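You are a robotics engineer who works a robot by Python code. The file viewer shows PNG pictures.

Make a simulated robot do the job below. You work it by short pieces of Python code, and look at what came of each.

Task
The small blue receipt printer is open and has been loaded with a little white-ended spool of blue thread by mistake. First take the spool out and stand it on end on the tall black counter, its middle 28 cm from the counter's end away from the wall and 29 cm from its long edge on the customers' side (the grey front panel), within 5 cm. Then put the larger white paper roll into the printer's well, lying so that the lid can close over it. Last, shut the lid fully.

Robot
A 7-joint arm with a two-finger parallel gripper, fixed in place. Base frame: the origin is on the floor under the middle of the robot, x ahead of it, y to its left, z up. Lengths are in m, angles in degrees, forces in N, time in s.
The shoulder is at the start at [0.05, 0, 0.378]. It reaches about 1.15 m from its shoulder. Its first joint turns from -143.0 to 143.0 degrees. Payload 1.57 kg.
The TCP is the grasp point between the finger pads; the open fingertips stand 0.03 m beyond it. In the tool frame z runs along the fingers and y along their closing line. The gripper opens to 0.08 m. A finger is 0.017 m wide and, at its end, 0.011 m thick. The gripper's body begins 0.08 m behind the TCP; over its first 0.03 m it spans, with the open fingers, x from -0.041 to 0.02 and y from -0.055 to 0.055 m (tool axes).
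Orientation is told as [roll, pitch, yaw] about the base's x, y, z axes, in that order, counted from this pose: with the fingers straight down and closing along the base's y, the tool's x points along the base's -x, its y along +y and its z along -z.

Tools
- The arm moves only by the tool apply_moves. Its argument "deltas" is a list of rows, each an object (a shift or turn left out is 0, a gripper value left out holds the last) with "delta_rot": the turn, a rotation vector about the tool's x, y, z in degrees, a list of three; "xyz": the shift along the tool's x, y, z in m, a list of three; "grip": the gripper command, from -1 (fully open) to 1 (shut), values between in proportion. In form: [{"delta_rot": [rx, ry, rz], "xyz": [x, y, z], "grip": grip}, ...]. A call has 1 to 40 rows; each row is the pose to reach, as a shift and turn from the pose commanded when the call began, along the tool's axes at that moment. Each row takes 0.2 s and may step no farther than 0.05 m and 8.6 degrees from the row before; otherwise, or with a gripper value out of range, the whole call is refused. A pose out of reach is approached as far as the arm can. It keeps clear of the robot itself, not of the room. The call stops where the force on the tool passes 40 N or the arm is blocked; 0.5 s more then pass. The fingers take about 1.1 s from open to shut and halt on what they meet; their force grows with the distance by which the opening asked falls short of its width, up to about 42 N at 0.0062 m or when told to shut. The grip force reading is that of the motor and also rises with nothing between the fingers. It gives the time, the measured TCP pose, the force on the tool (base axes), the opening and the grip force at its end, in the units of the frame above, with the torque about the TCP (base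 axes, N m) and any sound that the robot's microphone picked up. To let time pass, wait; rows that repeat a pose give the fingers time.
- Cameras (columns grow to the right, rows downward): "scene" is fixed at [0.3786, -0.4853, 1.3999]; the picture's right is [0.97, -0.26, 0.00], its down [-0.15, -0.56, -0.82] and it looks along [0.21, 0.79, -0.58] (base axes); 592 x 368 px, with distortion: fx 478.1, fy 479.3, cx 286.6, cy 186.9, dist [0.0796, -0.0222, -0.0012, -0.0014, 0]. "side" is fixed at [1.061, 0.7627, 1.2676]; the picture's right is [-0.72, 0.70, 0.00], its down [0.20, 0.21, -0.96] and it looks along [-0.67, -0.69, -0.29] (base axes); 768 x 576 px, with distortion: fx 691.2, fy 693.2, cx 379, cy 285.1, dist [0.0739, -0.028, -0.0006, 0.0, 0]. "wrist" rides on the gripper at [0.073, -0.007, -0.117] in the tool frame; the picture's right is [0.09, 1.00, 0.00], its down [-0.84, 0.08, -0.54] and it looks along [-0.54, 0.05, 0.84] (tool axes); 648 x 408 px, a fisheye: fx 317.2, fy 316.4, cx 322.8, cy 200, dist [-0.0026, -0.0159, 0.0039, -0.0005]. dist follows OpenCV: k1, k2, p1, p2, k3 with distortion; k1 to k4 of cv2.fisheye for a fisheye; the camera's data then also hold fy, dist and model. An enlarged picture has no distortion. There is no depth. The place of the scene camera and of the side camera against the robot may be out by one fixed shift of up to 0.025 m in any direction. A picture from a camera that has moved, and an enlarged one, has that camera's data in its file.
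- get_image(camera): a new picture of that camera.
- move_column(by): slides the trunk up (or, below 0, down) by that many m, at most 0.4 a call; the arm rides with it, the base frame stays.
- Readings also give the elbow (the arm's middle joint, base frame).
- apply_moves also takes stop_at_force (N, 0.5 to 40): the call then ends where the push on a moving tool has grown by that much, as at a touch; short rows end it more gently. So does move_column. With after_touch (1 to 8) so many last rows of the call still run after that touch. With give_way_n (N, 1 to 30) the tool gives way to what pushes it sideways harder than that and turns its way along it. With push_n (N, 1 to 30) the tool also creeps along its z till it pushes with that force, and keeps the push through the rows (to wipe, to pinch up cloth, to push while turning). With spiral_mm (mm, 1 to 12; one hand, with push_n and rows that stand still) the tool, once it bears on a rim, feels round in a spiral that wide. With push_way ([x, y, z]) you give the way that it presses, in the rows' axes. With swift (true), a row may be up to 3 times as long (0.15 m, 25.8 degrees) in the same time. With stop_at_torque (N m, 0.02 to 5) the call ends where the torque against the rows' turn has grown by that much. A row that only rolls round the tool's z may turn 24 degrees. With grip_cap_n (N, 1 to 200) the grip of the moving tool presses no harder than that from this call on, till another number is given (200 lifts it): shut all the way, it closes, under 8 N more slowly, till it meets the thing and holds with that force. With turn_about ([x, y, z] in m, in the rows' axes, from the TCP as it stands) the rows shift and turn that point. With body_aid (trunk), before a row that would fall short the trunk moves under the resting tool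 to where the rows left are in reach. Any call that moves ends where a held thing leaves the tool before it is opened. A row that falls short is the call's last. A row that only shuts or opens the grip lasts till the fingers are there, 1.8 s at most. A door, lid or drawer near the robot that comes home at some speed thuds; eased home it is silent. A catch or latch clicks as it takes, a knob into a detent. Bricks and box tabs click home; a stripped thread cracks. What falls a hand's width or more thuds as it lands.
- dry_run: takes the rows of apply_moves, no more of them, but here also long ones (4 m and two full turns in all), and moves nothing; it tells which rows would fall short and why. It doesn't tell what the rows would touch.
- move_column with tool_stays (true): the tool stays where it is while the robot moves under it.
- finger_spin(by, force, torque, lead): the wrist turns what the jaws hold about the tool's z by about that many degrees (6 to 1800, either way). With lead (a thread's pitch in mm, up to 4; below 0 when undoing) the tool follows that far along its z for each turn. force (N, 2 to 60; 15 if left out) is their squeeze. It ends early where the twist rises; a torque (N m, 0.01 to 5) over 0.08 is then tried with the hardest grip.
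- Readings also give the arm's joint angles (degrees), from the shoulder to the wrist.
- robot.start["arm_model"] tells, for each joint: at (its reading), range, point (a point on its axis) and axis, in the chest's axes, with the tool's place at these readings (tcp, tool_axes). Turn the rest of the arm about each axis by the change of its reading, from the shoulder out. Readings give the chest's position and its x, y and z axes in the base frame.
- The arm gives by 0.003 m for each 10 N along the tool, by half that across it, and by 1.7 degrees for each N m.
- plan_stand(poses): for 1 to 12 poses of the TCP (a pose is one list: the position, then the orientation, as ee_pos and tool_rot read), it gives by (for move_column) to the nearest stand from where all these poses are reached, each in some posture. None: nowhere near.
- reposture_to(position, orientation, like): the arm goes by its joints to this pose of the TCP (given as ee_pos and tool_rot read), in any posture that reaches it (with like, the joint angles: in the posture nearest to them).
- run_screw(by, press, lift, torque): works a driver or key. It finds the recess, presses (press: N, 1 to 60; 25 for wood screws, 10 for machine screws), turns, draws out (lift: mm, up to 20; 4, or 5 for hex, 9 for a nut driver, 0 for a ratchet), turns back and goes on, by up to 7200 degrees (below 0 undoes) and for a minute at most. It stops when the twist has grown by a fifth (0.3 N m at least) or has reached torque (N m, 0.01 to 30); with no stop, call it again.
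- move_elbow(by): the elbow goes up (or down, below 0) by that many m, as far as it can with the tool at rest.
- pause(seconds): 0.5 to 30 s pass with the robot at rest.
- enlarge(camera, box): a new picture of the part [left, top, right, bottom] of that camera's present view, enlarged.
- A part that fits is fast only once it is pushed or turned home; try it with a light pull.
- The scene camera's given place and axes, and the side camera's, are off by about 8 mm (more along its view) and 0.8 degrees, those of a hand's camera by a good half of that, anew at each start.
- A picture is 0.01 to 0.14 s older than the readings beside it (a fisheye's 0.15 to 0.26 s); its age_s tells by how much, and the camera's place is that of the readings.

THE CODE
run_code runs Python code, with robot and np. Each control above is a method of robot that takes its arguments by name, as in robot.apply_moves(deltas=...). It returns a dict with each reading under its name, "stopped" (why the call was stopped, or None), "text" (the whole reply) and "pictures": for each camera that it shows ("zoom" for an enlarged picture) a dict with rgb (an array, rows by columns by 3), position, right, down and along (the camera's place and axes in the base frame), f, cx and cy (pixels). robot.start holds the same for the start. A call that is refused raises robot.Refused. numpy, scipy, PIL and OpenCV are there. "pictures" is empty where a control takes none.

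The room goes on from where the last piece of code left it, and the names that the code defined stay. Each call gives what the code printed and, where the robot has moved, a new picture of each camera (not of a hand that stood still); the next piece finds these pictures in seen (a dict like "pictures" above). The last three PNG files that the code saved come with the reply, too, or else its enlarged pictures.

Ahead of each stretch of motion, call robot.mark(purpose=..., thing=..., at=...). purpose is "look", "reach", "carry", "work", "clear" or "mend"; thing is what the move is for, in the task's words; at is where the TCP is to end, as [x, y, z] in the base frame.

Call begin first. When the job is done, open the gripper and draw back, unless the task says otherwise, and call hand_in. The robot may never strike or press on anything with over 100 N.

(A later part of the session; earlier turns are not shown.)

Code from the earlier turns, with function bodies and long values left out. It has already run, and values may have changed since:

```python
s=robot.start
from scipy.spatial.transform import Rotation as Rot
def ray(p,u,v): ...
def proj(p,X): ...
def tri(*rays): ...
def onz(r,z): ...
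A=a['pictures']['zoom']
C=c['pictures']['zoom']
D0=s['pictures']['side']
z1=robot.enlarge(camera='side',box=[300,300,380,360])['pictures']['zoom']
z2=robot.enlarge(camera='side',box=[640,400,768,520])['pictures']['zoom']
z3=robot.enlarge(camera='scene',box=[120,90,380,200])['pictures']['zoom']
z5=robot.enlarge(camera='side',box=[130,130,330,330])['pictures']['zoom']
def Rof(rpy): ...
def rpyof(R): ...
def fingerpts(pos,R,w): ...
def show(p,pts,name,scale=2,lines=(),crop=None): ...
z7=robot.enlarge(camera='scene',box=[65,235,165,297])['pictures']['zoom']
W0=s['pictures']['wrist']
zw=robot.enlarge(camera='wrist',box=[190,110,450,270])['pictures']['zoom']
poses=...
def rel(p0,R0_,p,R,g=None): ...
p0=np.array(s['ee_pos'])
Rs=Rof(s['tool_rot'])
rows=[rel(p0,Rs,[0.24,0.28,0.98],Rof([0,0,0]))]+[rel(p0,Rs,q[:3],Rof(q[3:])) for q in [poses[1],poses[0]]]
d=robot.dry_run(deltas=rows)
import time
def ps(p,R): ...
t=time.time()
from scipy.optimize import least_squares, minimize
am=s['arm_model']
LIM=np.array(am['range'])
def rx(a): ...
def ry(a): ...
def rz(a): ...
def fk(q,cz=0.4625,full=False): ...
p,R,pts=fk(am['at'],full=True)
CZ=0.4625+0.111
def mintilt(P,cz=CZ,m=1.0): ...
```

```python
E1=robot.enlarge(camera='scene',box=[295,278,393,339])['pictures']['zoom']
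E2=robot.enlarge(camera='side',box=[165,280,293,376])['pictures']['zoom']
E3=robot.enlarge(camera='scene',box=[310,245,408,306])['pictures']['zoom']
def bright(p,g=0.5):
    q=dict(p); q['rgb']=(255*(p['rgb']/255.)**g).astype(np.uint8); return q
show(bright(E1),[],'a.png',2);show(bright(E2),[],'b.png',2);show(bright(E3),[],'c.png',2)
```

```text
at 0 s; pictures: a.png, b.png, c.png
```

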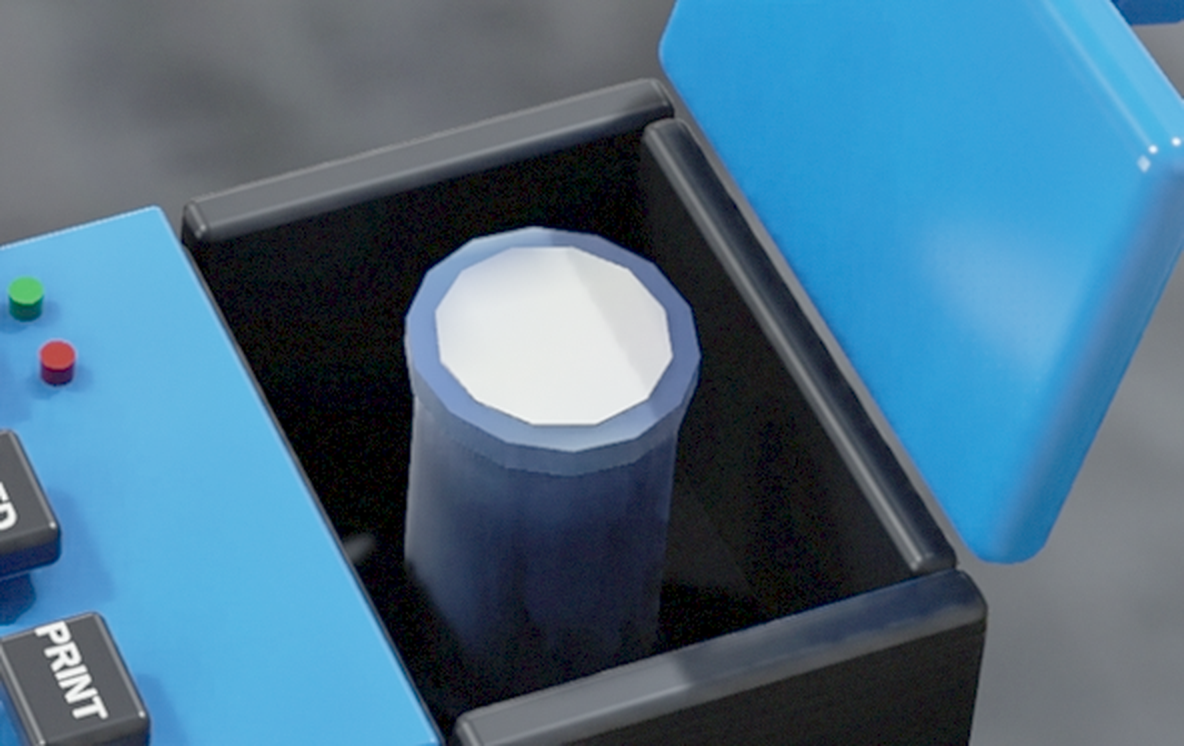

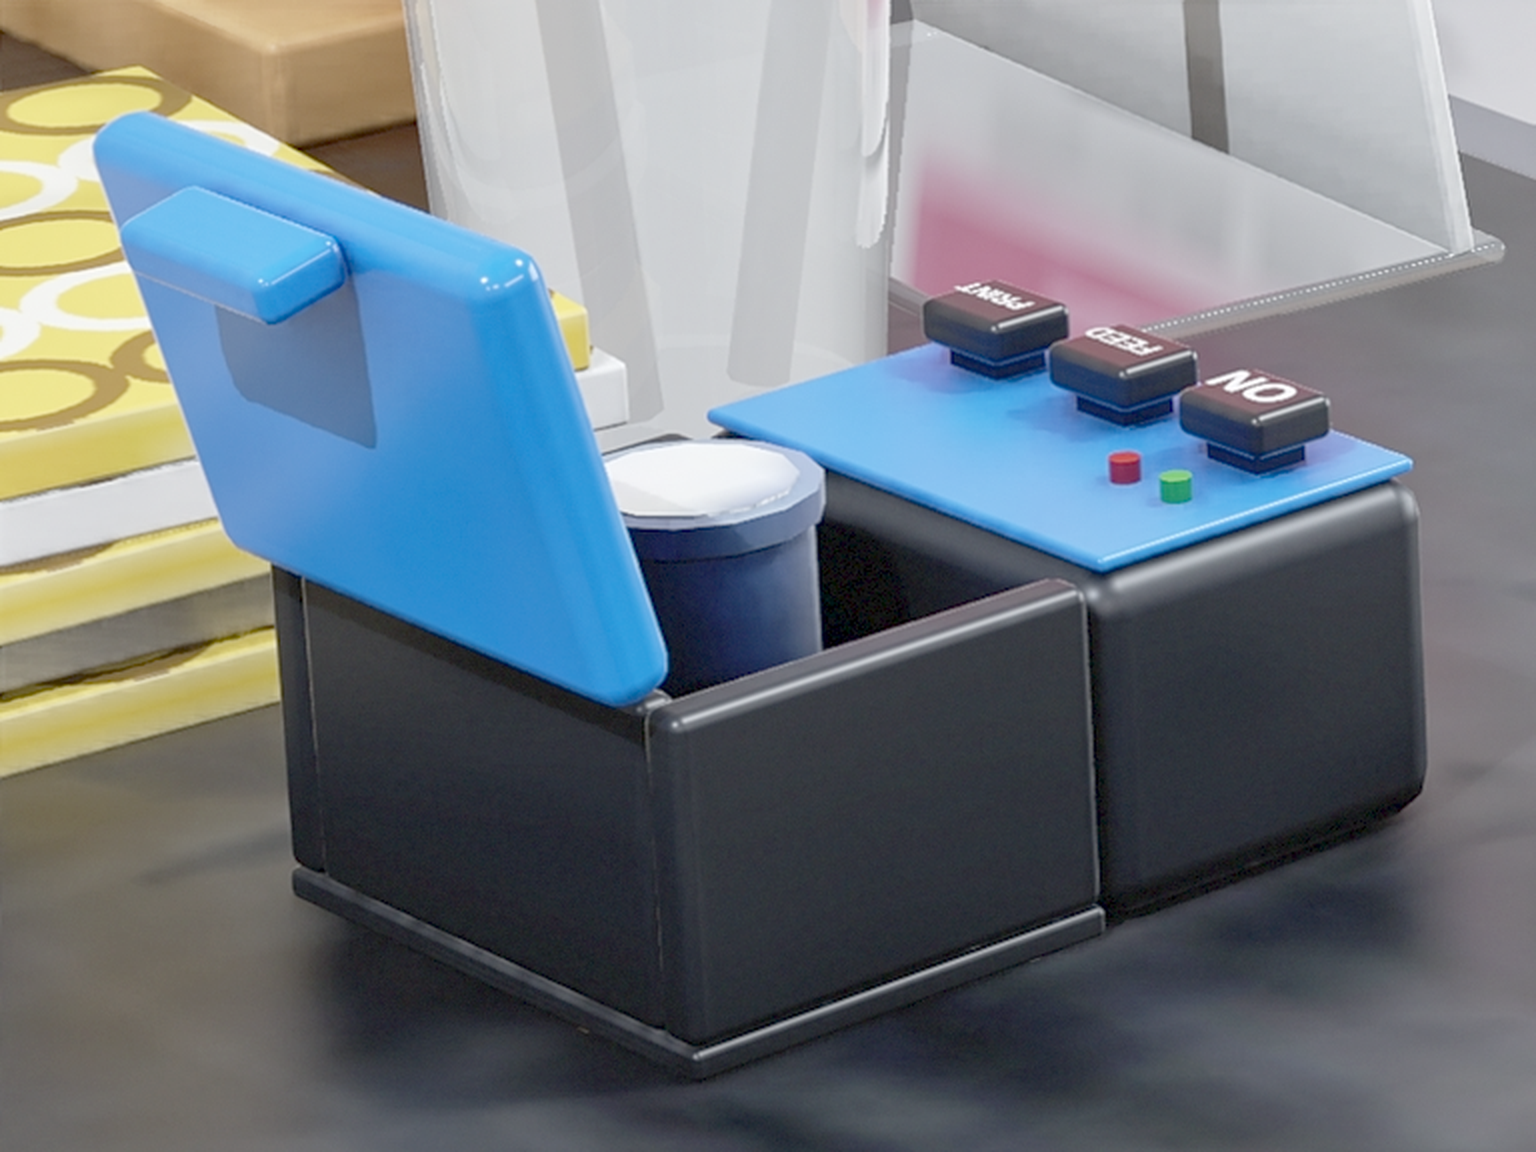

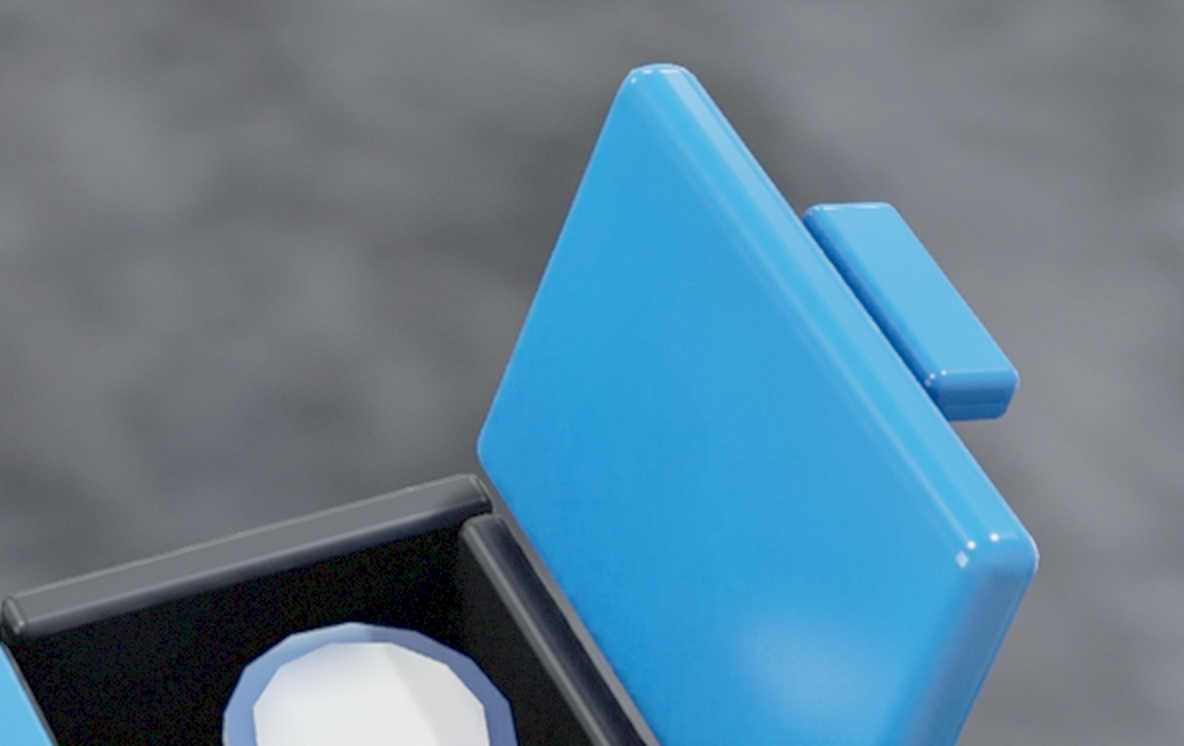

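```python
h=lambda u,v:((u+.5)/2-.5,(v+.5)/2-.5)
zr=0.9035
pp={n:onz(ray(E1,*h(*q)),zr) for n,q in dict(inFL=(198,238),inRL=(645,122),inRR=(918,570),inFR=(452,716),outRL=(655,76),outRR=(988,606),outFL=(183,205)).items()}
for k,v in pp.items(): print(k,v)
D=lambda a_,b_:np.linalg.norm(pp[a_]-pp[b_])
print('well x',D('inFL','inRL'),D('inFR','inRR'),'well y',D('inFL','inFR'),D('inRL','inRR'),'outer',D('outRL','outRR'),D('outFL','outRL'))
print('spool d',np.linalg.norm(onz(ray(E1,*h(405,335)),.914)-onz(ray(E1,*h(701,345)),.914)))
print('spool top',*tri(ray(E1,*h(553,338)),ray(E2,*h(708,484))))
# heights from side
def onvert(r,xy):
    o,d=r; t=((np.array(xy)-o[:2])@d[:2])/(d[:2]@d[:2]); return o+t*d
X,_=tri(ray(E1,*h(655,80)),ray(E2,*h(676,718)));print(X,_)
for q in [(676,718),(697,1050),(698,1078)]: print(onvert(ray(E2,*h(*q)),X[:2]))
# roll
zc=0.852+0.019
e1=onz(ray(C,307,232),zc); e2=onz(ray(C,284,121),zc); print(e1,e2,np.linalg.norm(e1-e2),np.degrees(np.arctan2(*(e2-e1)[[1,0]])))
print('roll d',np.linalg.norm(onz(ray(C,256,236),zc)-onz(ray(C,358,226),zc)))
e1=onz(ray(z1,462,355),zc); e2=onz(ray(z1,232,262),zc); print(e1,e2,np.linalg.norm(e1-e2))
print(onvert(ray(z1,462,245),e1[:2]),onvert(ray(z1,462,463),e1[:2]))
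```

```text
inFL [ 0.5264 -0.064   0.9035]
inRL [ 0.581  -0.0607  0.9035]
inRR [ 0.586  -0.1275  0.9035]
inFR [ 0.5323 -0.1323  0.9035]
outRL [ 0.5847 -0.0543  0.9035]
outRR [ 0.5912 -0.1337  0.9035]
outFL [ 0.5262 -0.0589  0.9035]
well x 0.05468832128703936 0.053882287440152214 well y 0.06851602601013347 0.0669990957817842 outer 0.07967550607005208 0.05861584612234425
spool d 0.03173475727886488
spool top [ 0.553  -0.0953  0.9149] [0.0030486808560892, 0.003048680856089238]
[ 0.5827 -0.0542  0.9039] [0.0018944095065947255, 0.0018944095065948328]
[ 0.581  -0.0533  0.9041]
[ 0.5813 -0.0534  0.8615]
[ 0.5814 -0.0535  0.8578]
[ 0.4065 -0.0471  0.871 ] [0.4061 0.0082 0.871 ] 0.055358727115096575 90.3376444452053
roll d 0.03685896996012224
[0.389  0.0004 0.871 ] [ 0.3882 -0.0591  0.871 ] 0.05952628112830888
[0.3888 0.0006 0.8902] [0.3892 0.0003 0.852 ]
at 0 s; pictures: none, as the robot has not moved
```

```python
print([onz(ray(W0,*q),0.0) for q in [(360,70),(210,63),(417,80)]])
def ik(P,R,q0,cz=None,w=1e-3):
    cz=CZ if cz is None else cz
    def f(q):
        p,Rr=fk(q,cz)
        return np.r_[(p-P)*100,Rot.from_matrix(Rr.T@R).as_rotvec()*20,w*(q-q0)*np.array([1,3,2,4,1,3,1])*0.1]
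    r=least_squares(f,np.clip(q0,LIM[:,0]+.01,LIM[:,1]-.01),bounds=(LIM[:,0],LIM[:,1]))
    return r.x,np.linalg.norm(r.fun[:3])/100,np.degrees(np.linalg.norm(r.fun[3:6])/20)
def edgeclear(q,cz=None):
    pts=fk(q,CZ if cz is None else cz,True)[2][:-1]
    dx=np.maximum(0.30-pts[:,0],0);dz=np.maximum(pts[:,2]-0.868,0)
    return np.hypot(dx,dz).min()
for P,rpy in [([0.555,-0.09,0.94],[0,-28,5]),([0.555,-0.09,1.0],[0,-28,5]),([0.575,0.26,0.935],[0,-28,20]),([0.575,0.26,0.97],[0,-28,20]),([0.41,-0.015,0.92],[0,-24,0]),([0.56,-0.09,0.985],[0,-24,5]),([0.63,-0.085,1.02],[0,-35,5]),([0.63,-0.085,0.99],[0,-30,5])]:
    az=np.degrees(np.arctan2(P[1],P[0]-.05))
    q,e,er=ik(np.array(P),Rof(rpy),np.array([-az,5,0,8,0,35,0.]))
    print(P,rpy,q.round(1),round(e,4),round(er,2),round(edgeclear(q),3))
```

```text
[array([0.3024, 0.389 , 0.    ]), array([ 0.3064, -0.0206,  0.    ]), array([0.3068, 0.5501, 0.    ])]
[0.555, -0.09, 0.94] [0, -28, 5] [  8.    2.9   3.4  13.    0.6  30.8 -15.5] 0.0 0.0 0.218
[0.555, -0.09, 1.0] [0, -28, 5] [  9.3   5.5   2.4   6.6   3.3  36.8 -14.9] 0.0 0.0 0.179
[0.575, 0.26, 0.935] [0, -28, 20] [-25.9   7.1  -1.1   8.7  -1.3  32.    6.8] 0.0 0.0 0.164
[0.575, 0.26, 0.97] [0, -28, 20] [-26.5   9.   -0.8   4.2  -2.2  36.1   6.4] 0.0 0.0 0.139
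[0.41, -0.015, 0.92] [0, -24, 0] [ 2.1 -4.8  0.6 20.1 -0.4 29.9 -2.1] 0.0 0.0 0.248
[0.56, -0.09, 0.985] [0, -24, 5] [  9.7   6.7   1.9   5.5   3.4  38.4 -14.7] 0.0 0.0 0.162
[0.63, -0.085, 1.02] [0, -35, 5] [  9.5   9.7   1.8   1.4   7.1  37.2 -12.6] 0.0 0.0 0.117
[0.63, -0.085, 0.99] [0, -30, 5] [  9.3   9.9   1.6   2.    6.   37.7 -12.8] 0.0 0.0 0.114
at 0 s; pictures: none, as the robot has not moved
```

```python
robot.mark(purpose='reach',thing='spool of blue thread',at=[0.2475,0.2843,0.848])
r=robot.move_column(by=0.111)
print(r['text'])
```

```text
time: 1.9
ee_pos: [0.2474, 0.2851, 0.8471]
tool_rot: [-0.2, -0.1, 0.0]
wrist_force: [0.2, 0.4, 0.0]
wrist_torque: [0.01, 0.03, -0.02]
gripper_width: 0.0801
grip_force: 0.0
joint angles: [-41.8, -1.2, -6.7, 18.7, 14.1, 36.2, 45.4]
elbow: [0.0819, 0.1133, 1.0992]
trunk travel left (down, up): [-0.209, 0.001]
chest position: [-0.0006, 0.0017, 0.5748]
chest axes: [[1.0, 0.0, 0.0001], [0.0, 1.0, -0.002], [-0.0001, 0.002, 1.0]]
at 2 s; pictures: scene, wrist, side
```

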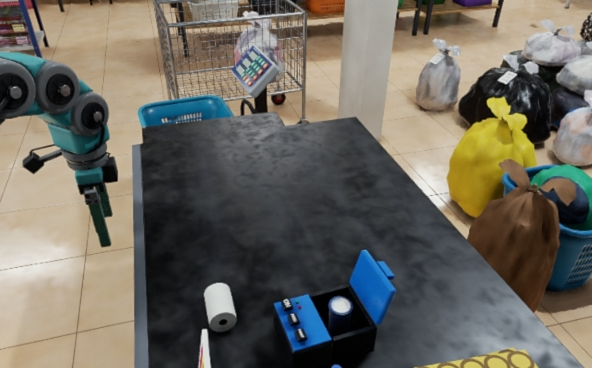

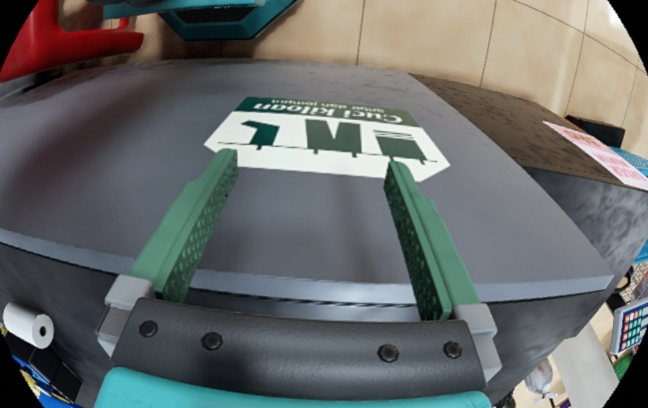

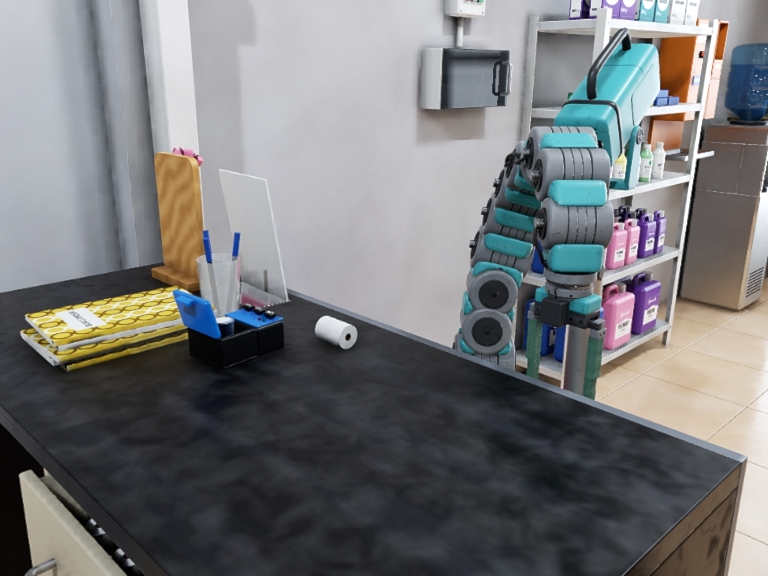

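```python
from scipy.interpolate import CubicSpline, PchipInterpolator
obs=[]  # stored views
def snap(r):
    d={c:robot.get_image(camera=c)['pictures'][c] for c in ('scene','side','wrist')}
    d['pos']=np.array(r['ee_pos']);d['R']=Rof(r['tool_rot']);d['w']=r['gripper_width']; obs.append(d); return d
o1=snap(r)
o1['zs']=robot.enlarge(camera='scene',box=[55,190,155,252])['pictures']['zoom']
CZ=0.5748
cmd=np.r_[r['ee_pos'],r['tool_rot']]
g_of=lambda w:1-2*w/0.08
def path(wps,n,ease=True,start=None):
    W=np.array([cmd if start is None else start]+[np.array(w,float) for w in wps])
    ds=np.maximum(np.linalg.norm(np.diff(W[:,:3],axis=0),axis=1),np.linalg.norm(np.diff(W[:,3:],axis=0),axis=1)*0.004)+1e-6
    t=np.r_[0,np.cumsum(ds)];t/=t[-1]
    f=PchipInterpolator(t,W)
    u=np.arange(1,n+1)/n
    if ease: u=0.35*u+0.65*(0.5-0.5*np.cos(np.pi*u))
    return f(u)
def mkrows(P,grips=None):
    R=Rof(cmd[3:])
    return [rel(cmd[:3],R,p[:3],Rof(p[3:]),None if grips is None else grips[i]) for i,p in enumerate(P)]
def check(P,q):
    q=np.array(q,float);prev=cmd
    for p in P:
        q,e,er=ik(p[:3],Rof(p[3:]),q)
        tip=p[:3]+Rof(p[3:])[:,2]*.03
        print(p.round(3),'tip',tip.round(3),q.round(0),round(e,4),round(edgeclear(q),3),round(np.linalg.norm(p[:3]-prev[:3]),3),round(np.linalg.norm(p[3:]-prev[3:]),1));prev=p
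def go(P,grips=None,**kw):
    global cmd,r
    r=robot.apply_moves(deltas=mkrows(P,grips),**kw)
    print(r['text'])
    if r['stopped'] is None: cmd=np.array(P[-1],float)
    else: cmd=np.r_[r['ee_pos'],r['tool_rot']]
    print('cmd',cmd)
    return r
P=path([[0.255,0.265,0.925,0,-13,3],[0.33,0.17,0.975,0,-24,5],[0.515,-0.09,0.995,0,-28,5]],20)
check(P,r['joint angles'])
print(robot.dry_run(deltas=mkrows(P))['text'])
```

```text
[ 0.248  0.284  0.861 -0.16  -2.232  0.515] tip [0.249 0.284 0.831] [-42.  -1.  -7.  18.  13.  37.  46.] 0.0 0.216 0.013 2.2
[ 0.248  0.281  0.878 -0.107 -5.047  1.193] tip [0.251 0.281 0.848] [-42.  -2.  -7.  17.  12.  37.  45.] 0.0 0.235 0.018 2.9
[ 0.25   0.276  0.899 -0.048 -8.333  1.972] tip [0.255 0.276 0.869] [-42.  -2.  -8.  17.  11.  37.  44.] 0.0 0.25 0.021 3.4
[  0.253   0.269   0.918  -0.005 -11.715   2.734] tip [0.26  0.269 0.889] [-42.  -2.  -8.  16.   9.  38.  43.] 0.0 0.25 0.021 3.5
[  0.259   0.258   0.934   0.    -14.834   3.365] tip [0.267 0.258 0.905] [-42.  -3.  -8.  16.   7.  38.  41.] 0.0 0.25 0.02 3.2
[  0.273   0.239   0.949   0.    -18.069   4.004] tip [0.283 0.24  0.92 ] [-40.  -3.  -7.  16.   4.  37.  38.] 0.0 0.25 0.028 3.3
[  0.295   0.213   0.962   0.    -21.092   4.578] tip [0.305 0.214 0.934] [-38.  -4.  -6.  16.   0.  37.  33.] 0.0 0.25 0.036 3.1
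[  0.319   0.184   0.972   0.    -23.349   4.945] tip [0.331 0.185 0.944] [-36.  -4.  -4.  16.  -3.  36.  29.] 0.0 0.25 0.039 2.3
[  0.34    0.157   0.977   0.    -24.418   5.   ] tip [0.353 0.158 0.95 ] [-34.  -4.  -3.  16.  -7.  35.  25.] 0.0 0.25 0.035 1.1
[  0.361   0.129   0.981   0.    -25.209   5.   ] tip [0.374 0.13  0.954] [-31.  -4.  -1.  16. -10.  35.  22.] 0.0 0.25 0.035 0.8
[  0.382   0.1     0.984   0.    -25.906   5.   ] tip [0.395 0.101 0.957] [-29.  -4.   1.  16. -12.  34.  18.] 0.0 0.25 0.035 0.7
[  0.403   0.072   0.987   0.    -26.497   5.   ] tip [0.416 0.073 0.961] [-26.  -4.   3.  16. -15.  34.  14.] 0.0 0.25 0.035 0.6
[  0.422   0.044   0.99    0.    -26.976   5.   ] tip [0.436 0.045 0.963] [-24.  -3.   4.  15. -18.  34.  11.] 0.0 0.25 0.034 0.5
[  0.441   0.018   0.992   0.    -27.347   5.   ] tip [0.455 0.019 0.965] [-22.  -3.   6.  14. -20.  34.   7.] 0.0 0.25 0.033 0.4
[  0.459  -0.007   0.993   0.    -27.616   5.   ] tip [ 0.472 -0.006  0.966] [-21.  -2.   7.  13. -21.  34.   4.] 0.0 0.25 0.03 0.3
[  0.474  -0.03    0.994   0.    -27.798   5.   ] tip [ 0.488 -0.028  0.967] [-20.  -1.   8.  13. -23.  34.   0.] 0.0 0.25 0.027 0.2
[  0.488  -0.05    0.995   0.    -27.91    5.   ] tip [ 0.502 -0.048  0.968] [-19.  -0.   9.  12. -23.  35.  -3.] 0.0 0.25 0.024 0.1
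[  0.499  -0.066   0.995   0.    -27.97    5.   ] tip [ 0.513 -0.065  0.968] [-18.   0.  10.  11. -24.  35.  -5.] 0.0 0.241 0.02 0.1
[  0.508  -0.08    0.995   0.    -27.995   5.   ] tip [ 0.522 -0.079  0.968] [-17.   1.  10.  10. -24.  35.  -8.] 0.0 0.232 0.016 0.0
[  0.515  -0.09    0.995   0.    -28.      5.   ] tip [ 0.529 -0.089  0.969] [-17.   2.  11.   9. -24.  36. -10.] 0.0 0.224 0.012 0.0
every row is in reach
at 2 s; pictures: scene, wrist, side, 125_zoom.png
```

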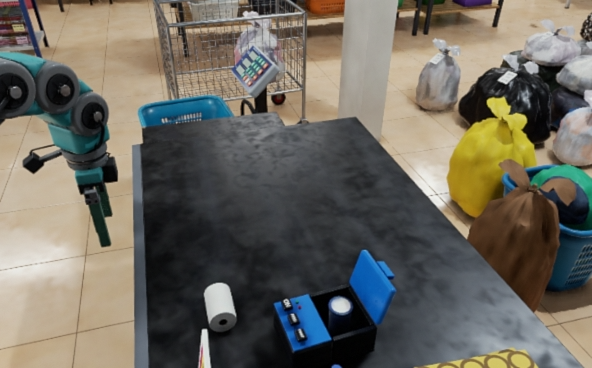

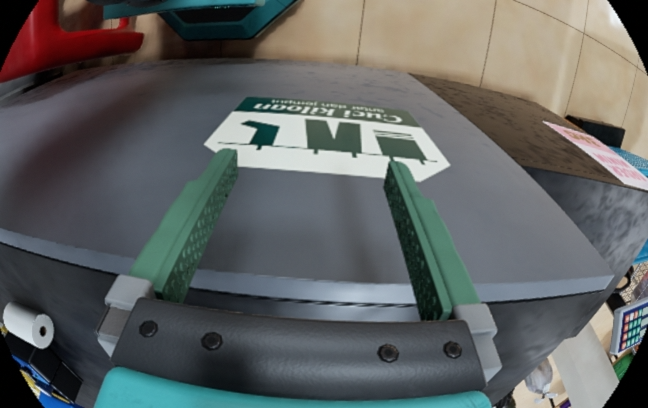

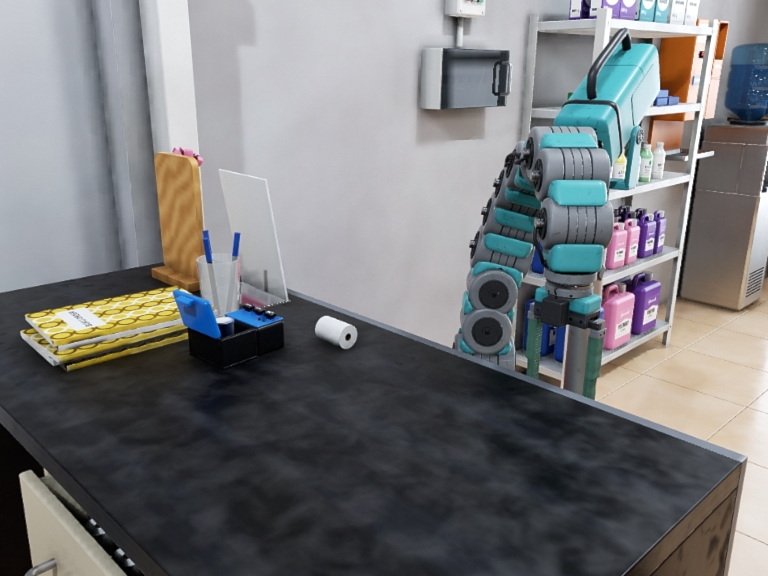

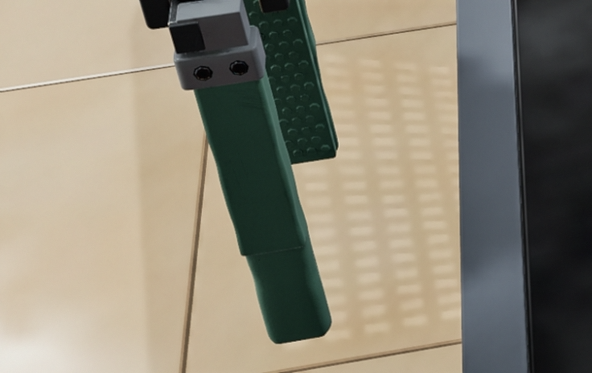

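```python
E4=robot.enlarge(camera='scene',box=[255,290,353,352])['pictures']['zoom']
robot.mark(purpose='reach',thing='spool of blue thread',at=[0.515,-0.09,0.995])
gr=[-1]*10+list(np.linspace(-1,g_of(0.041),8))+[g_of(0.041)]*2
go(P,gr)
o2=snap(r)
print(fk(r['joint angles'],r['chest position'][2],True))
tipc=o2['pos']+o2['R'][:,2]*.03
def zoom_at(cam,X,wpx):
    p=robot.get_image(camera=cam)['pictures'][cam]; u,v=proj(p,X)[0]
    H,W_=p['rgb'].shape[:2]; hp=wpx*(H/W_ if cam!='wrist' else 1)
    l=min(max(u-wpx/2,0),W_-wpx);t=min(max(v-hp/2,0),H-hp)
    return robot.enlarge(camera=cam,box=[int(l),int(t),int(l+wpx),int(t+hp)])['pictures']['zoom']
o2['zs']=zoom_at('scene',tipc+[-.012,0,-.012],100);o2['zd']=zoom_at('side',tipc+[-.012,0,-.012],128);o2['zw']=zoom_at('wrist',[0.56,-0.09,0.93],200)
FP=fingerpts(o2['pos'],o2['R'],o2['w'])
show(bright(o2['zs'],.7),FP,'a.png');show(bright(o2['zd'],.7),FP,'b.png');show(bright(o2['zw'],.7),FP,'c.png')
```

```text
time: 7.3
ee_pos: [0.5161, -0.0909, 0.9944]
tool_rot: [0.3, -27.8, 4.7]
wrist_force: [-0.3, -0.3, -0.3]
wrist_torque: [0.02, 0.05, -0.02]
gripper_width: 0.0408
grip_force: 0.1
joint angles: [-44.7, -0.9, 16.4, 7.2, -52.4, 37.3, -4.7]
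elbow: [0.1943, -0.0997, 1.0975]
joints allow a turn about the tool's z of: [180.0, -170.0]
trunk travel left (down, up): [-0.209, 0.001]
chest position: [0.0006, -0.0007, 0.5747]
chest axes: [[1.0, 0.0, -0.0007], [0.0, 1.0, -0.0003], [0.0007, 0.0003, 1.0]]
cmd [  0.515  -0.09    0.995   0.    -28.      5.   ]
(array([ 0.5168, -0.0908,  0.9938]), array([[-0.8832, -0.0862,  0.461 ],
       [-0.0744,  0.9963,  0.0439],
       [-0.4631,  0.0045, -0.8863]]), array([[ 0.0503,  0.    ,  0.49  ],
       [ 0.0503,  0.    ,  0.575 ],
       [ 0.0495, -0.0008,  0.647 ],
       [ 0.0479, -0.0024,  0.719 ],
       [ 0.0455, -0.0048,  0.7909],
       [ 0.0575, -0.0215,  0.8599],
       [ 0.0829, -0.0512,  0.9203],
       [ 0.1145, -0.0744,  0.9807],
       [ 0.1518, -0.0906,  1.0401],
       [ 0.1943, -0.0996,  1.0976],
       [ 0.2411, -0.1013,  1.1522],
       [ 0.2822, -0.1028,  1.2   ],
       [ 0.3526, -0.1025,  1.215 ],
       [ 0.4177, -0.1003,  1.1844],
       [ 0.5168, -0.0908,  0.9938]]))
at 7 s; pictures: scene, wrist, side, a.png, b.png, c.png
```

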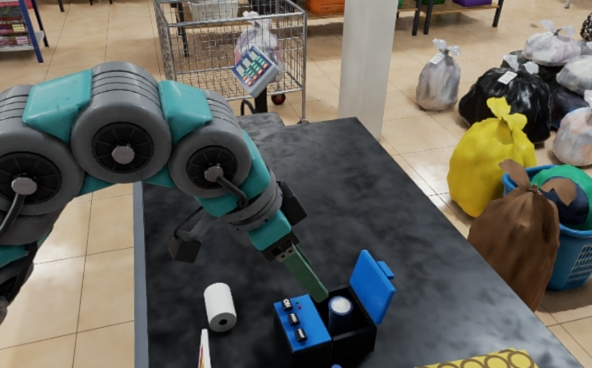

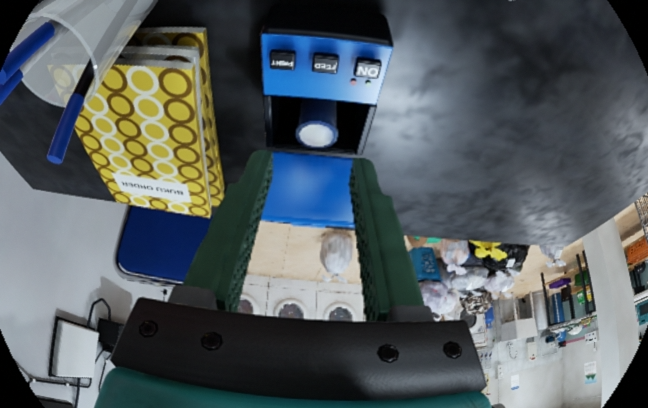

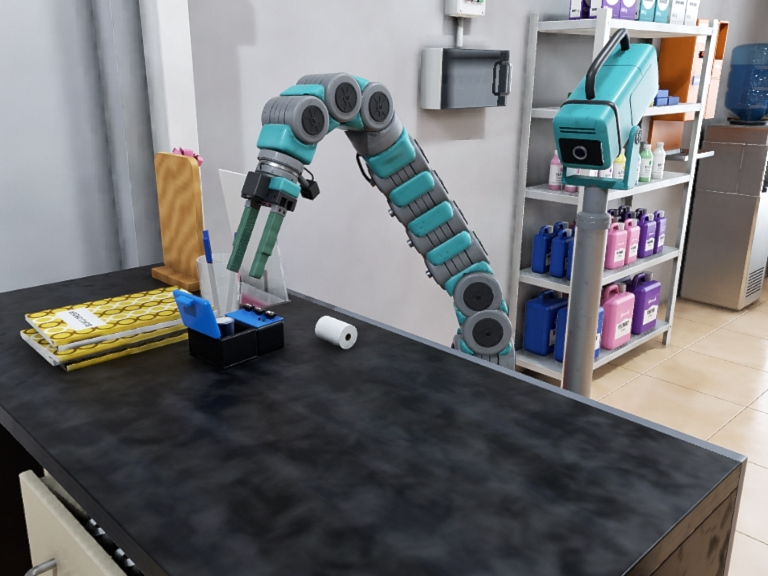

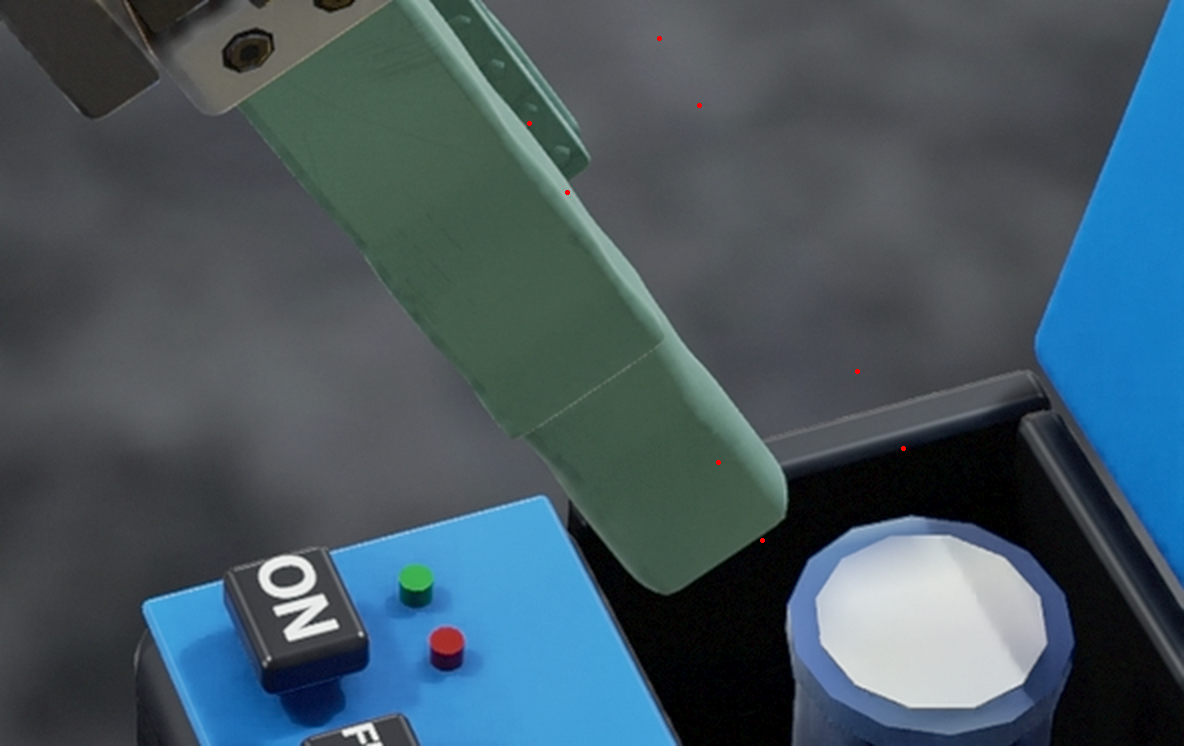

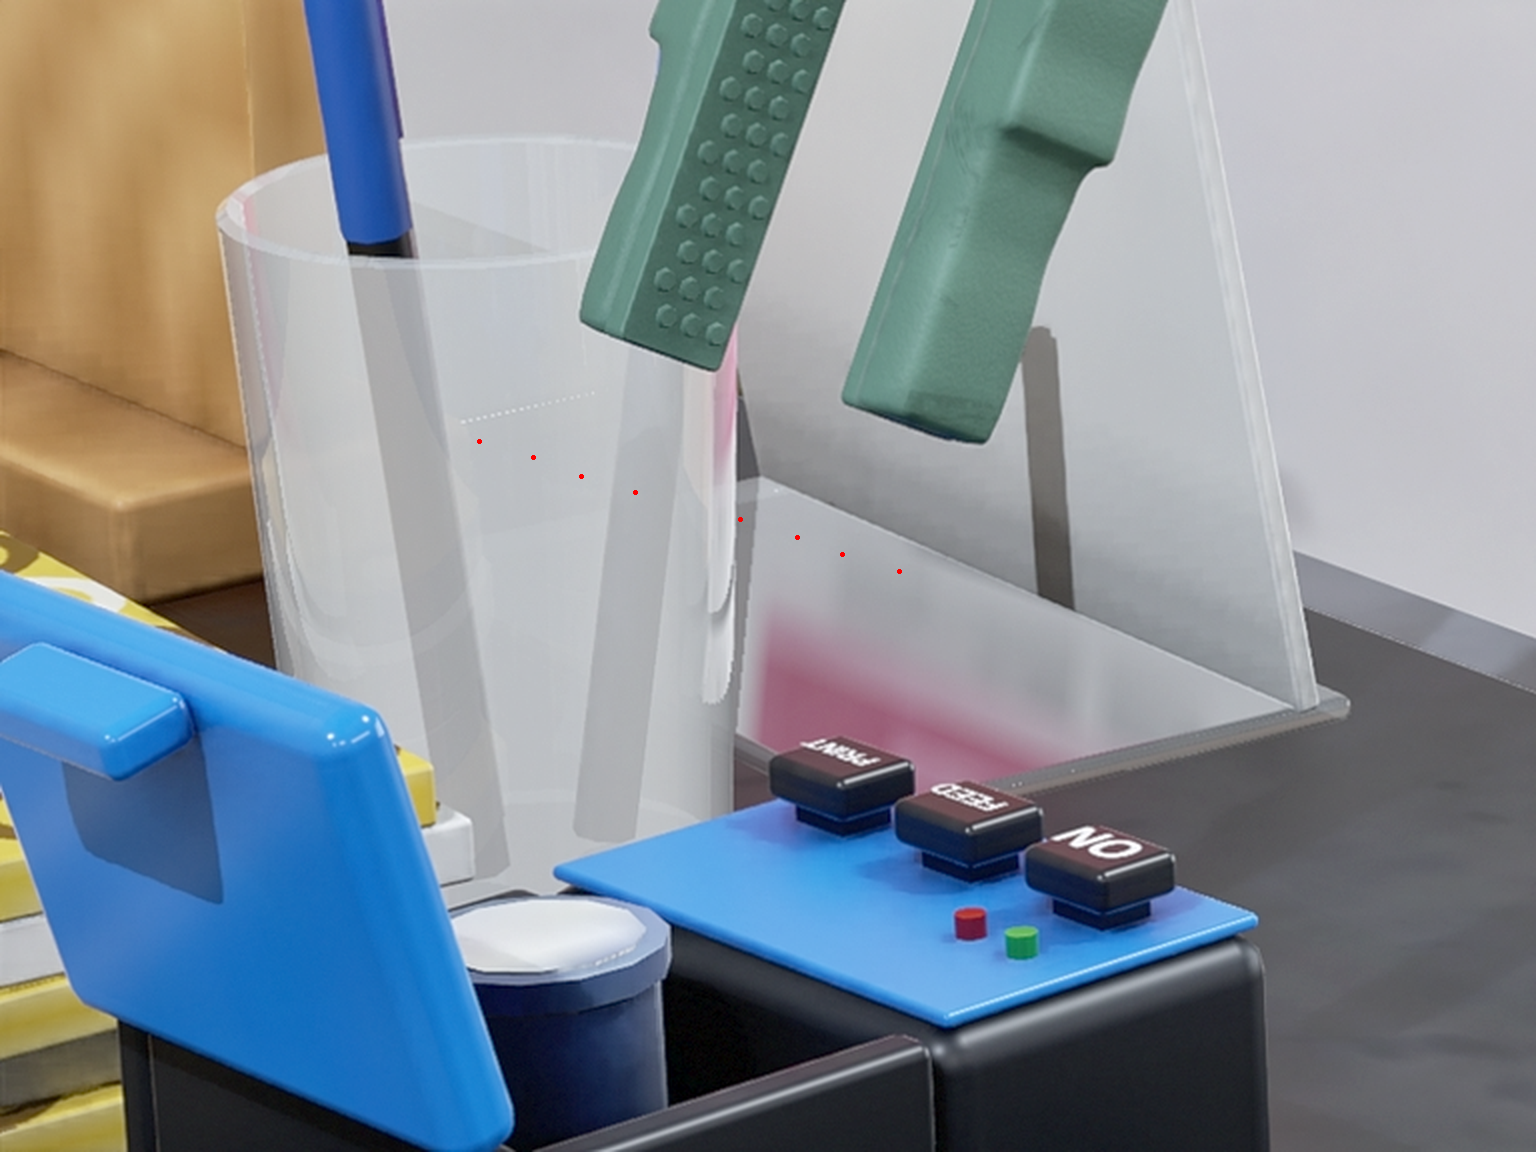

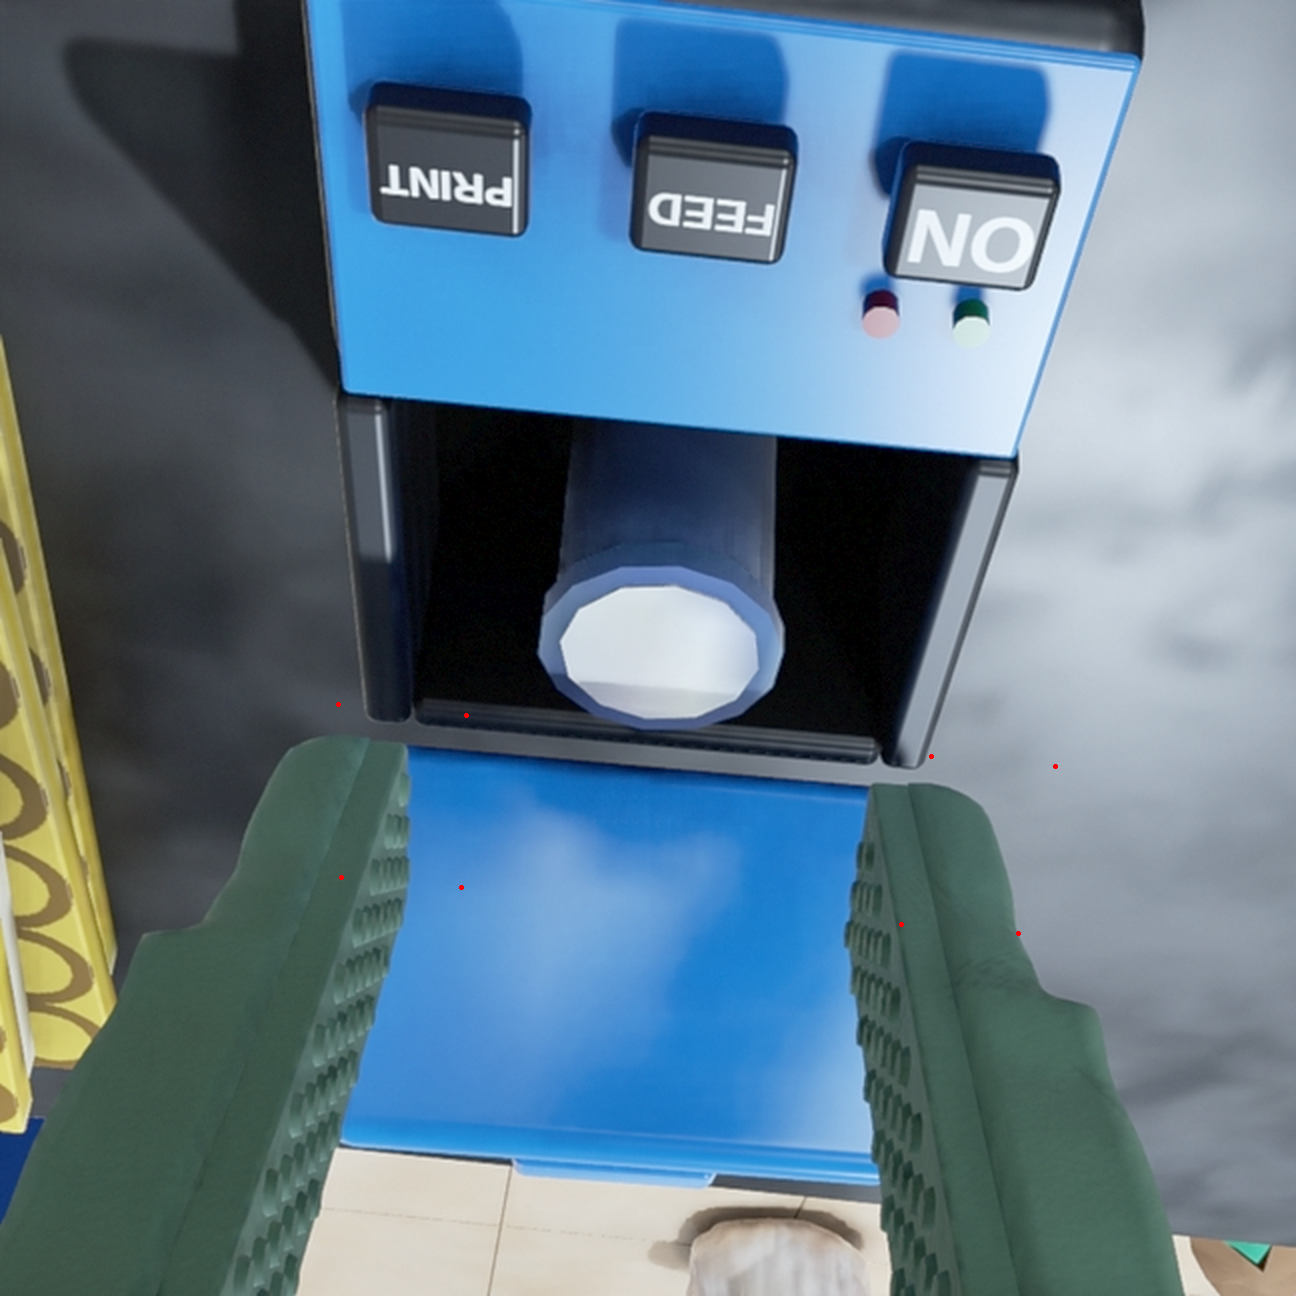

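```python
o0={'pos':np.array(s['ee_pos']),'R':Rof(s['tool_rot']),'w':0.0801}
def fc(o,sg,sx): return o['pos']+o['R']@np.array([sx*.0085,sg*o['w']/2,.03])
def corr(p,cam,x,o=None):
    i={'scene':0,'side':6,'wrist':12}[cam]; dt=x[i:i+3]; dR=Rot.from_rotvec(x[i+3:i+6]).as_matrix()
    if cam=='wrist': dt=o['R']@dt; dR=o['R']@dR@o['R'].T
    q=dict(p);q['position']=np.array(p['position'])+dt
    for k in('right','down','along'): q[k]=dR@np.array(p[k])
    return q
known=[('wrist',o2['zw'],o2,fc(o2,-1,1),h(405,745),1.5),('wrist',o2['zw'],o2,fc(o2,-1,-1),h(406,915),4),('wrist',o2['zw'],o2,fc(o2,1,1),h(873,785),1.5),('wrist',o2['zw'],o2,fc(o2,1,-1),h(845,948),4),
('wrist',zw,o0,fc(o0,-1,1),h(259,461),1.5),('wrist',zw,o0,fc(o0,-1,-1),h(268,597),3),('wrist',zw,o0,fc(o0,1,1),h(974,521),1.5),('wrist',zw,o0,fc(o0,1,-1),h(945,647),3),
('side',o2['zd'],o2,fc(o2,-1,-1),h(620,337),2),('side',o2['zd'],o2,fc(o2,-1,1),h(719,373),2),('side',o2['zd'],o2,fc(o2,1,-1),h(840,402),3),
('scene',o2['zs'],o2,fc(o2,1,-1),h(593,160),2),('scene',z7,o0,fc(o0,1,-1),h(682,281),3),('scene',o1['zs'],o1,fc(o1,1,-1),(336,157),3)]
def T3(w,d,sc): return [x for x in [('wrist',o2['zw'],o2,w and h(*w),1.5),('side',o2['zd'],o2,d and h(*d),1.5),('scene',o2['zs'],o2,sc and h(*sc),1.5)] if x[3]]
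ties={'green':T3((970,329),(1022,934),(416,578)),'red':T3((881,321),(970,915),(447,640)),'pW+':T3((1016,457),(948,1018),(545,495)),
'pF+':T3((1140,66),(1257,916),(143,603)),'pW-':T3((343,390),(555,869),None)+[('scene',A,None,(286,294),1.5)],'spool':T3((659,652),(548,935),(932,620)),
'corner':[('side',z2,None,(654,270),2),('scene',z3,None,(27,186),1.5),('wrist',o1['wrist'],o1,(613,276),1.5)],
'roll+':[('side',z1,None,(462,355),2),('wrist',o1['wrist'],o1,(43,330),1.5)],
'sign':[('scene',C,None,(238,260),5),('side',z5,None,(486,143),3)]}
def bundle():
    names=list(ties)
    X0=[tri(*[ray(p,*uv) for c_,p,o,uv,sg in ties[n]])[0] for n in names]
    def res(x):
        e=[(x[0:3])/.015,x[3:6]/np.radians(.6),x[6:9]/.015,x[9:12]/np.radians(.6),x[12:15]/.004,x[15:18]/np.radians(.4)]
        for c_,p,o,X,uv,sg in known: e.append((proj(corr(p,c_,x,o),X)[0]-uv)/sg)
        for i,n in enumerate(names):
            for c_,p,o,uv,sg in ties[n]: e.append((proj(corr(p,c_,x,o),x[18+3*i:21+3*i])[0]-uv)/sg)
        return np.concatenate(e)
    rr=least_squares(res,np.r_[np.zeros(18),np.ravel(X0)],x_scale=.01,loss='soft_l1')
    x=rr.x
    for i in(0,6,12): print(x[i:i+3],np.degrees(x[i+3:i+6]))
    print(rr.fun.round(1))
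    PT={n:x[18+3*i:21+3*i] for i,n in enumerate(names)}
    for n in PT: print(n,PT[n])
    return x[:18],PT
XC,PT=bundle()
```

```text
[ 0.0161  0.0005 -0.0113] [ 1.1191  0.1934 -0.0336]
[ 0.0047 -0.0106 -0.0034] [ 0.5785 -0.3793  0.1339]
[ 0.0038  0.0052 -0.0021] [0.0647 0.0999 0.1269]
[ 1.1  0.  -0.8  1.9  0.3 -0.1  0.3 -0.7 -0.2  1.  -0.6  0.2  1.   1.3
 -0.5  0.2  0.2  0.3  2.4  0.   0.6 -0.3 -1.5 -0.4 -0.3 -0.1  0.3  0.6
  0.1  0.  -1.4  0.5 -0.7  0.6  1.1  0.3  1.8  0.1 -1.  -0.2 -0.2  0.3
  0.2  0.2 -0.9 -0.9  0.4  0.  -0.  -0.3  0.2  0.4  0.1  0.   0.3 -0.2
  0.3  0.2 -0.2 -0.2  0.1  0.   0.1 -0.3  0.5 -1.  -0.5 -0.4  1.  -0.2
 -0.1  0.1  0.1  0.1 -0.  -0.1 -0.1  0.3 -1.1  0.3 -1.8 -0.   0.  -0.
 -0.   0.2 -0.   0.2  0.   0.2 -2.7  0.8 -0.5 -0.2 -1.2  0.4]
green [ 0.5199 -0.0583  0.9022]
red [ 0.5207 -0.068   0.9023]
pW+ [ 0.5386 -0.0471  0.8991]
pF+ [ 0.4902 -0.0507  0.899 ]
pW- [ 0.5445 -0.1254  0.899 ]
spool [ 0.571  -0.0842  0.9081]
corner [0.3002 0.5443 0.8496]
roll+ [0.4189 0.0162 0.8682]
sign [ 0.3946 -0.2183  1.0758]
at 7 s; pictures: none, as the robot has not moved
```

```python
cs=lambda p:corr(p,'scene',XC); cd=lambda p:corr(p,'side',XC); cw=lambda p,o:corr(p,'wrist',XC,o)
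PO=(PT['pW+']+PT['pW-'])/2; PO[2]=0; PY=4.3; RP=rz(np.radians(PY))
loc=lambda X:RP.T@(np.array(X)-PO); wor=lambda L:PO+np.array(L,float)@RP.T
print('spool',loc(PT['spool']))
for n,q in dict(inFL=(198,238),inRL=(645,122),inRR=(918,570),inFR=(452,716),outRL=(655,76),outRR=(988,606),outFL=(183,205)).items(): print(n,loc(onz(ray(cs(E1),*h(*q)),.896)))
print('flange',loc(tri(ray(cs(E1),*h(553,338)),ray(cd(E2),*h(708,484)),ray(cw(o2['zw'],o2),*h(660,647)))[0]))
def box(u0,u1,v0,v1,z0,z1_,T=lambda x:x):
    c_=lambda i,j,k:wor(T(np.array([(u0,u1)[i],(v0,v1)[j],(z0,z1_)[k]])))
    L=[]
    for i in(0,1):
        for j in(0,1):
            L+= [[c_(i,j,0),c_(i,j,1)],[c_(i,0,j),c_(i,1,j)],[c_(0,i,j),c_(1,i,j)]]
    return L
HU,HZ=0.0615,0.9005
def lidT(th):
    return lambda x:ry(np.radians(th))@x+np.array([HU,0,HZ])
def model(th):
    return box(0.001,0.056,-.034,.034,.8965,.8965)+box(0.001,0.060,-.040,.040,.850,.8965)+box(-.061,-.001,-.04,.04,-.0035,.0035,lidT(th))+box(-.057,-.051,-.015,.015,.0035,.016,lidT(th))
M=model(108)
show(bright(cs(A)),[],'a.png',2,M);show(bright(cd(E2)),[],'b.png',2,M);show(bright(cw(o2['zw'],o2)),[],'c.png',2,M)
```

```text
spool [ 0.0296 -0.0002  0.9081]
inFL [0.0034 0.0357 0.896 ]
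inRL [0.0585 0.0348 0.896 ]
inRR [ 0.0578 -0.0337  0.896 ]
inFR [ 0.0037 -0.0343  0.896 ]
outRL [0.0627 0.041  0.896 ]
outRR [ 0.0625 -0.0404  0.896 ]
outFL [0.0037 0.0409 0.896 ]
flange [ 0.0293 -0.0001  0.9074]
at 7 s; pictures: a.png, b.png, c.png
```

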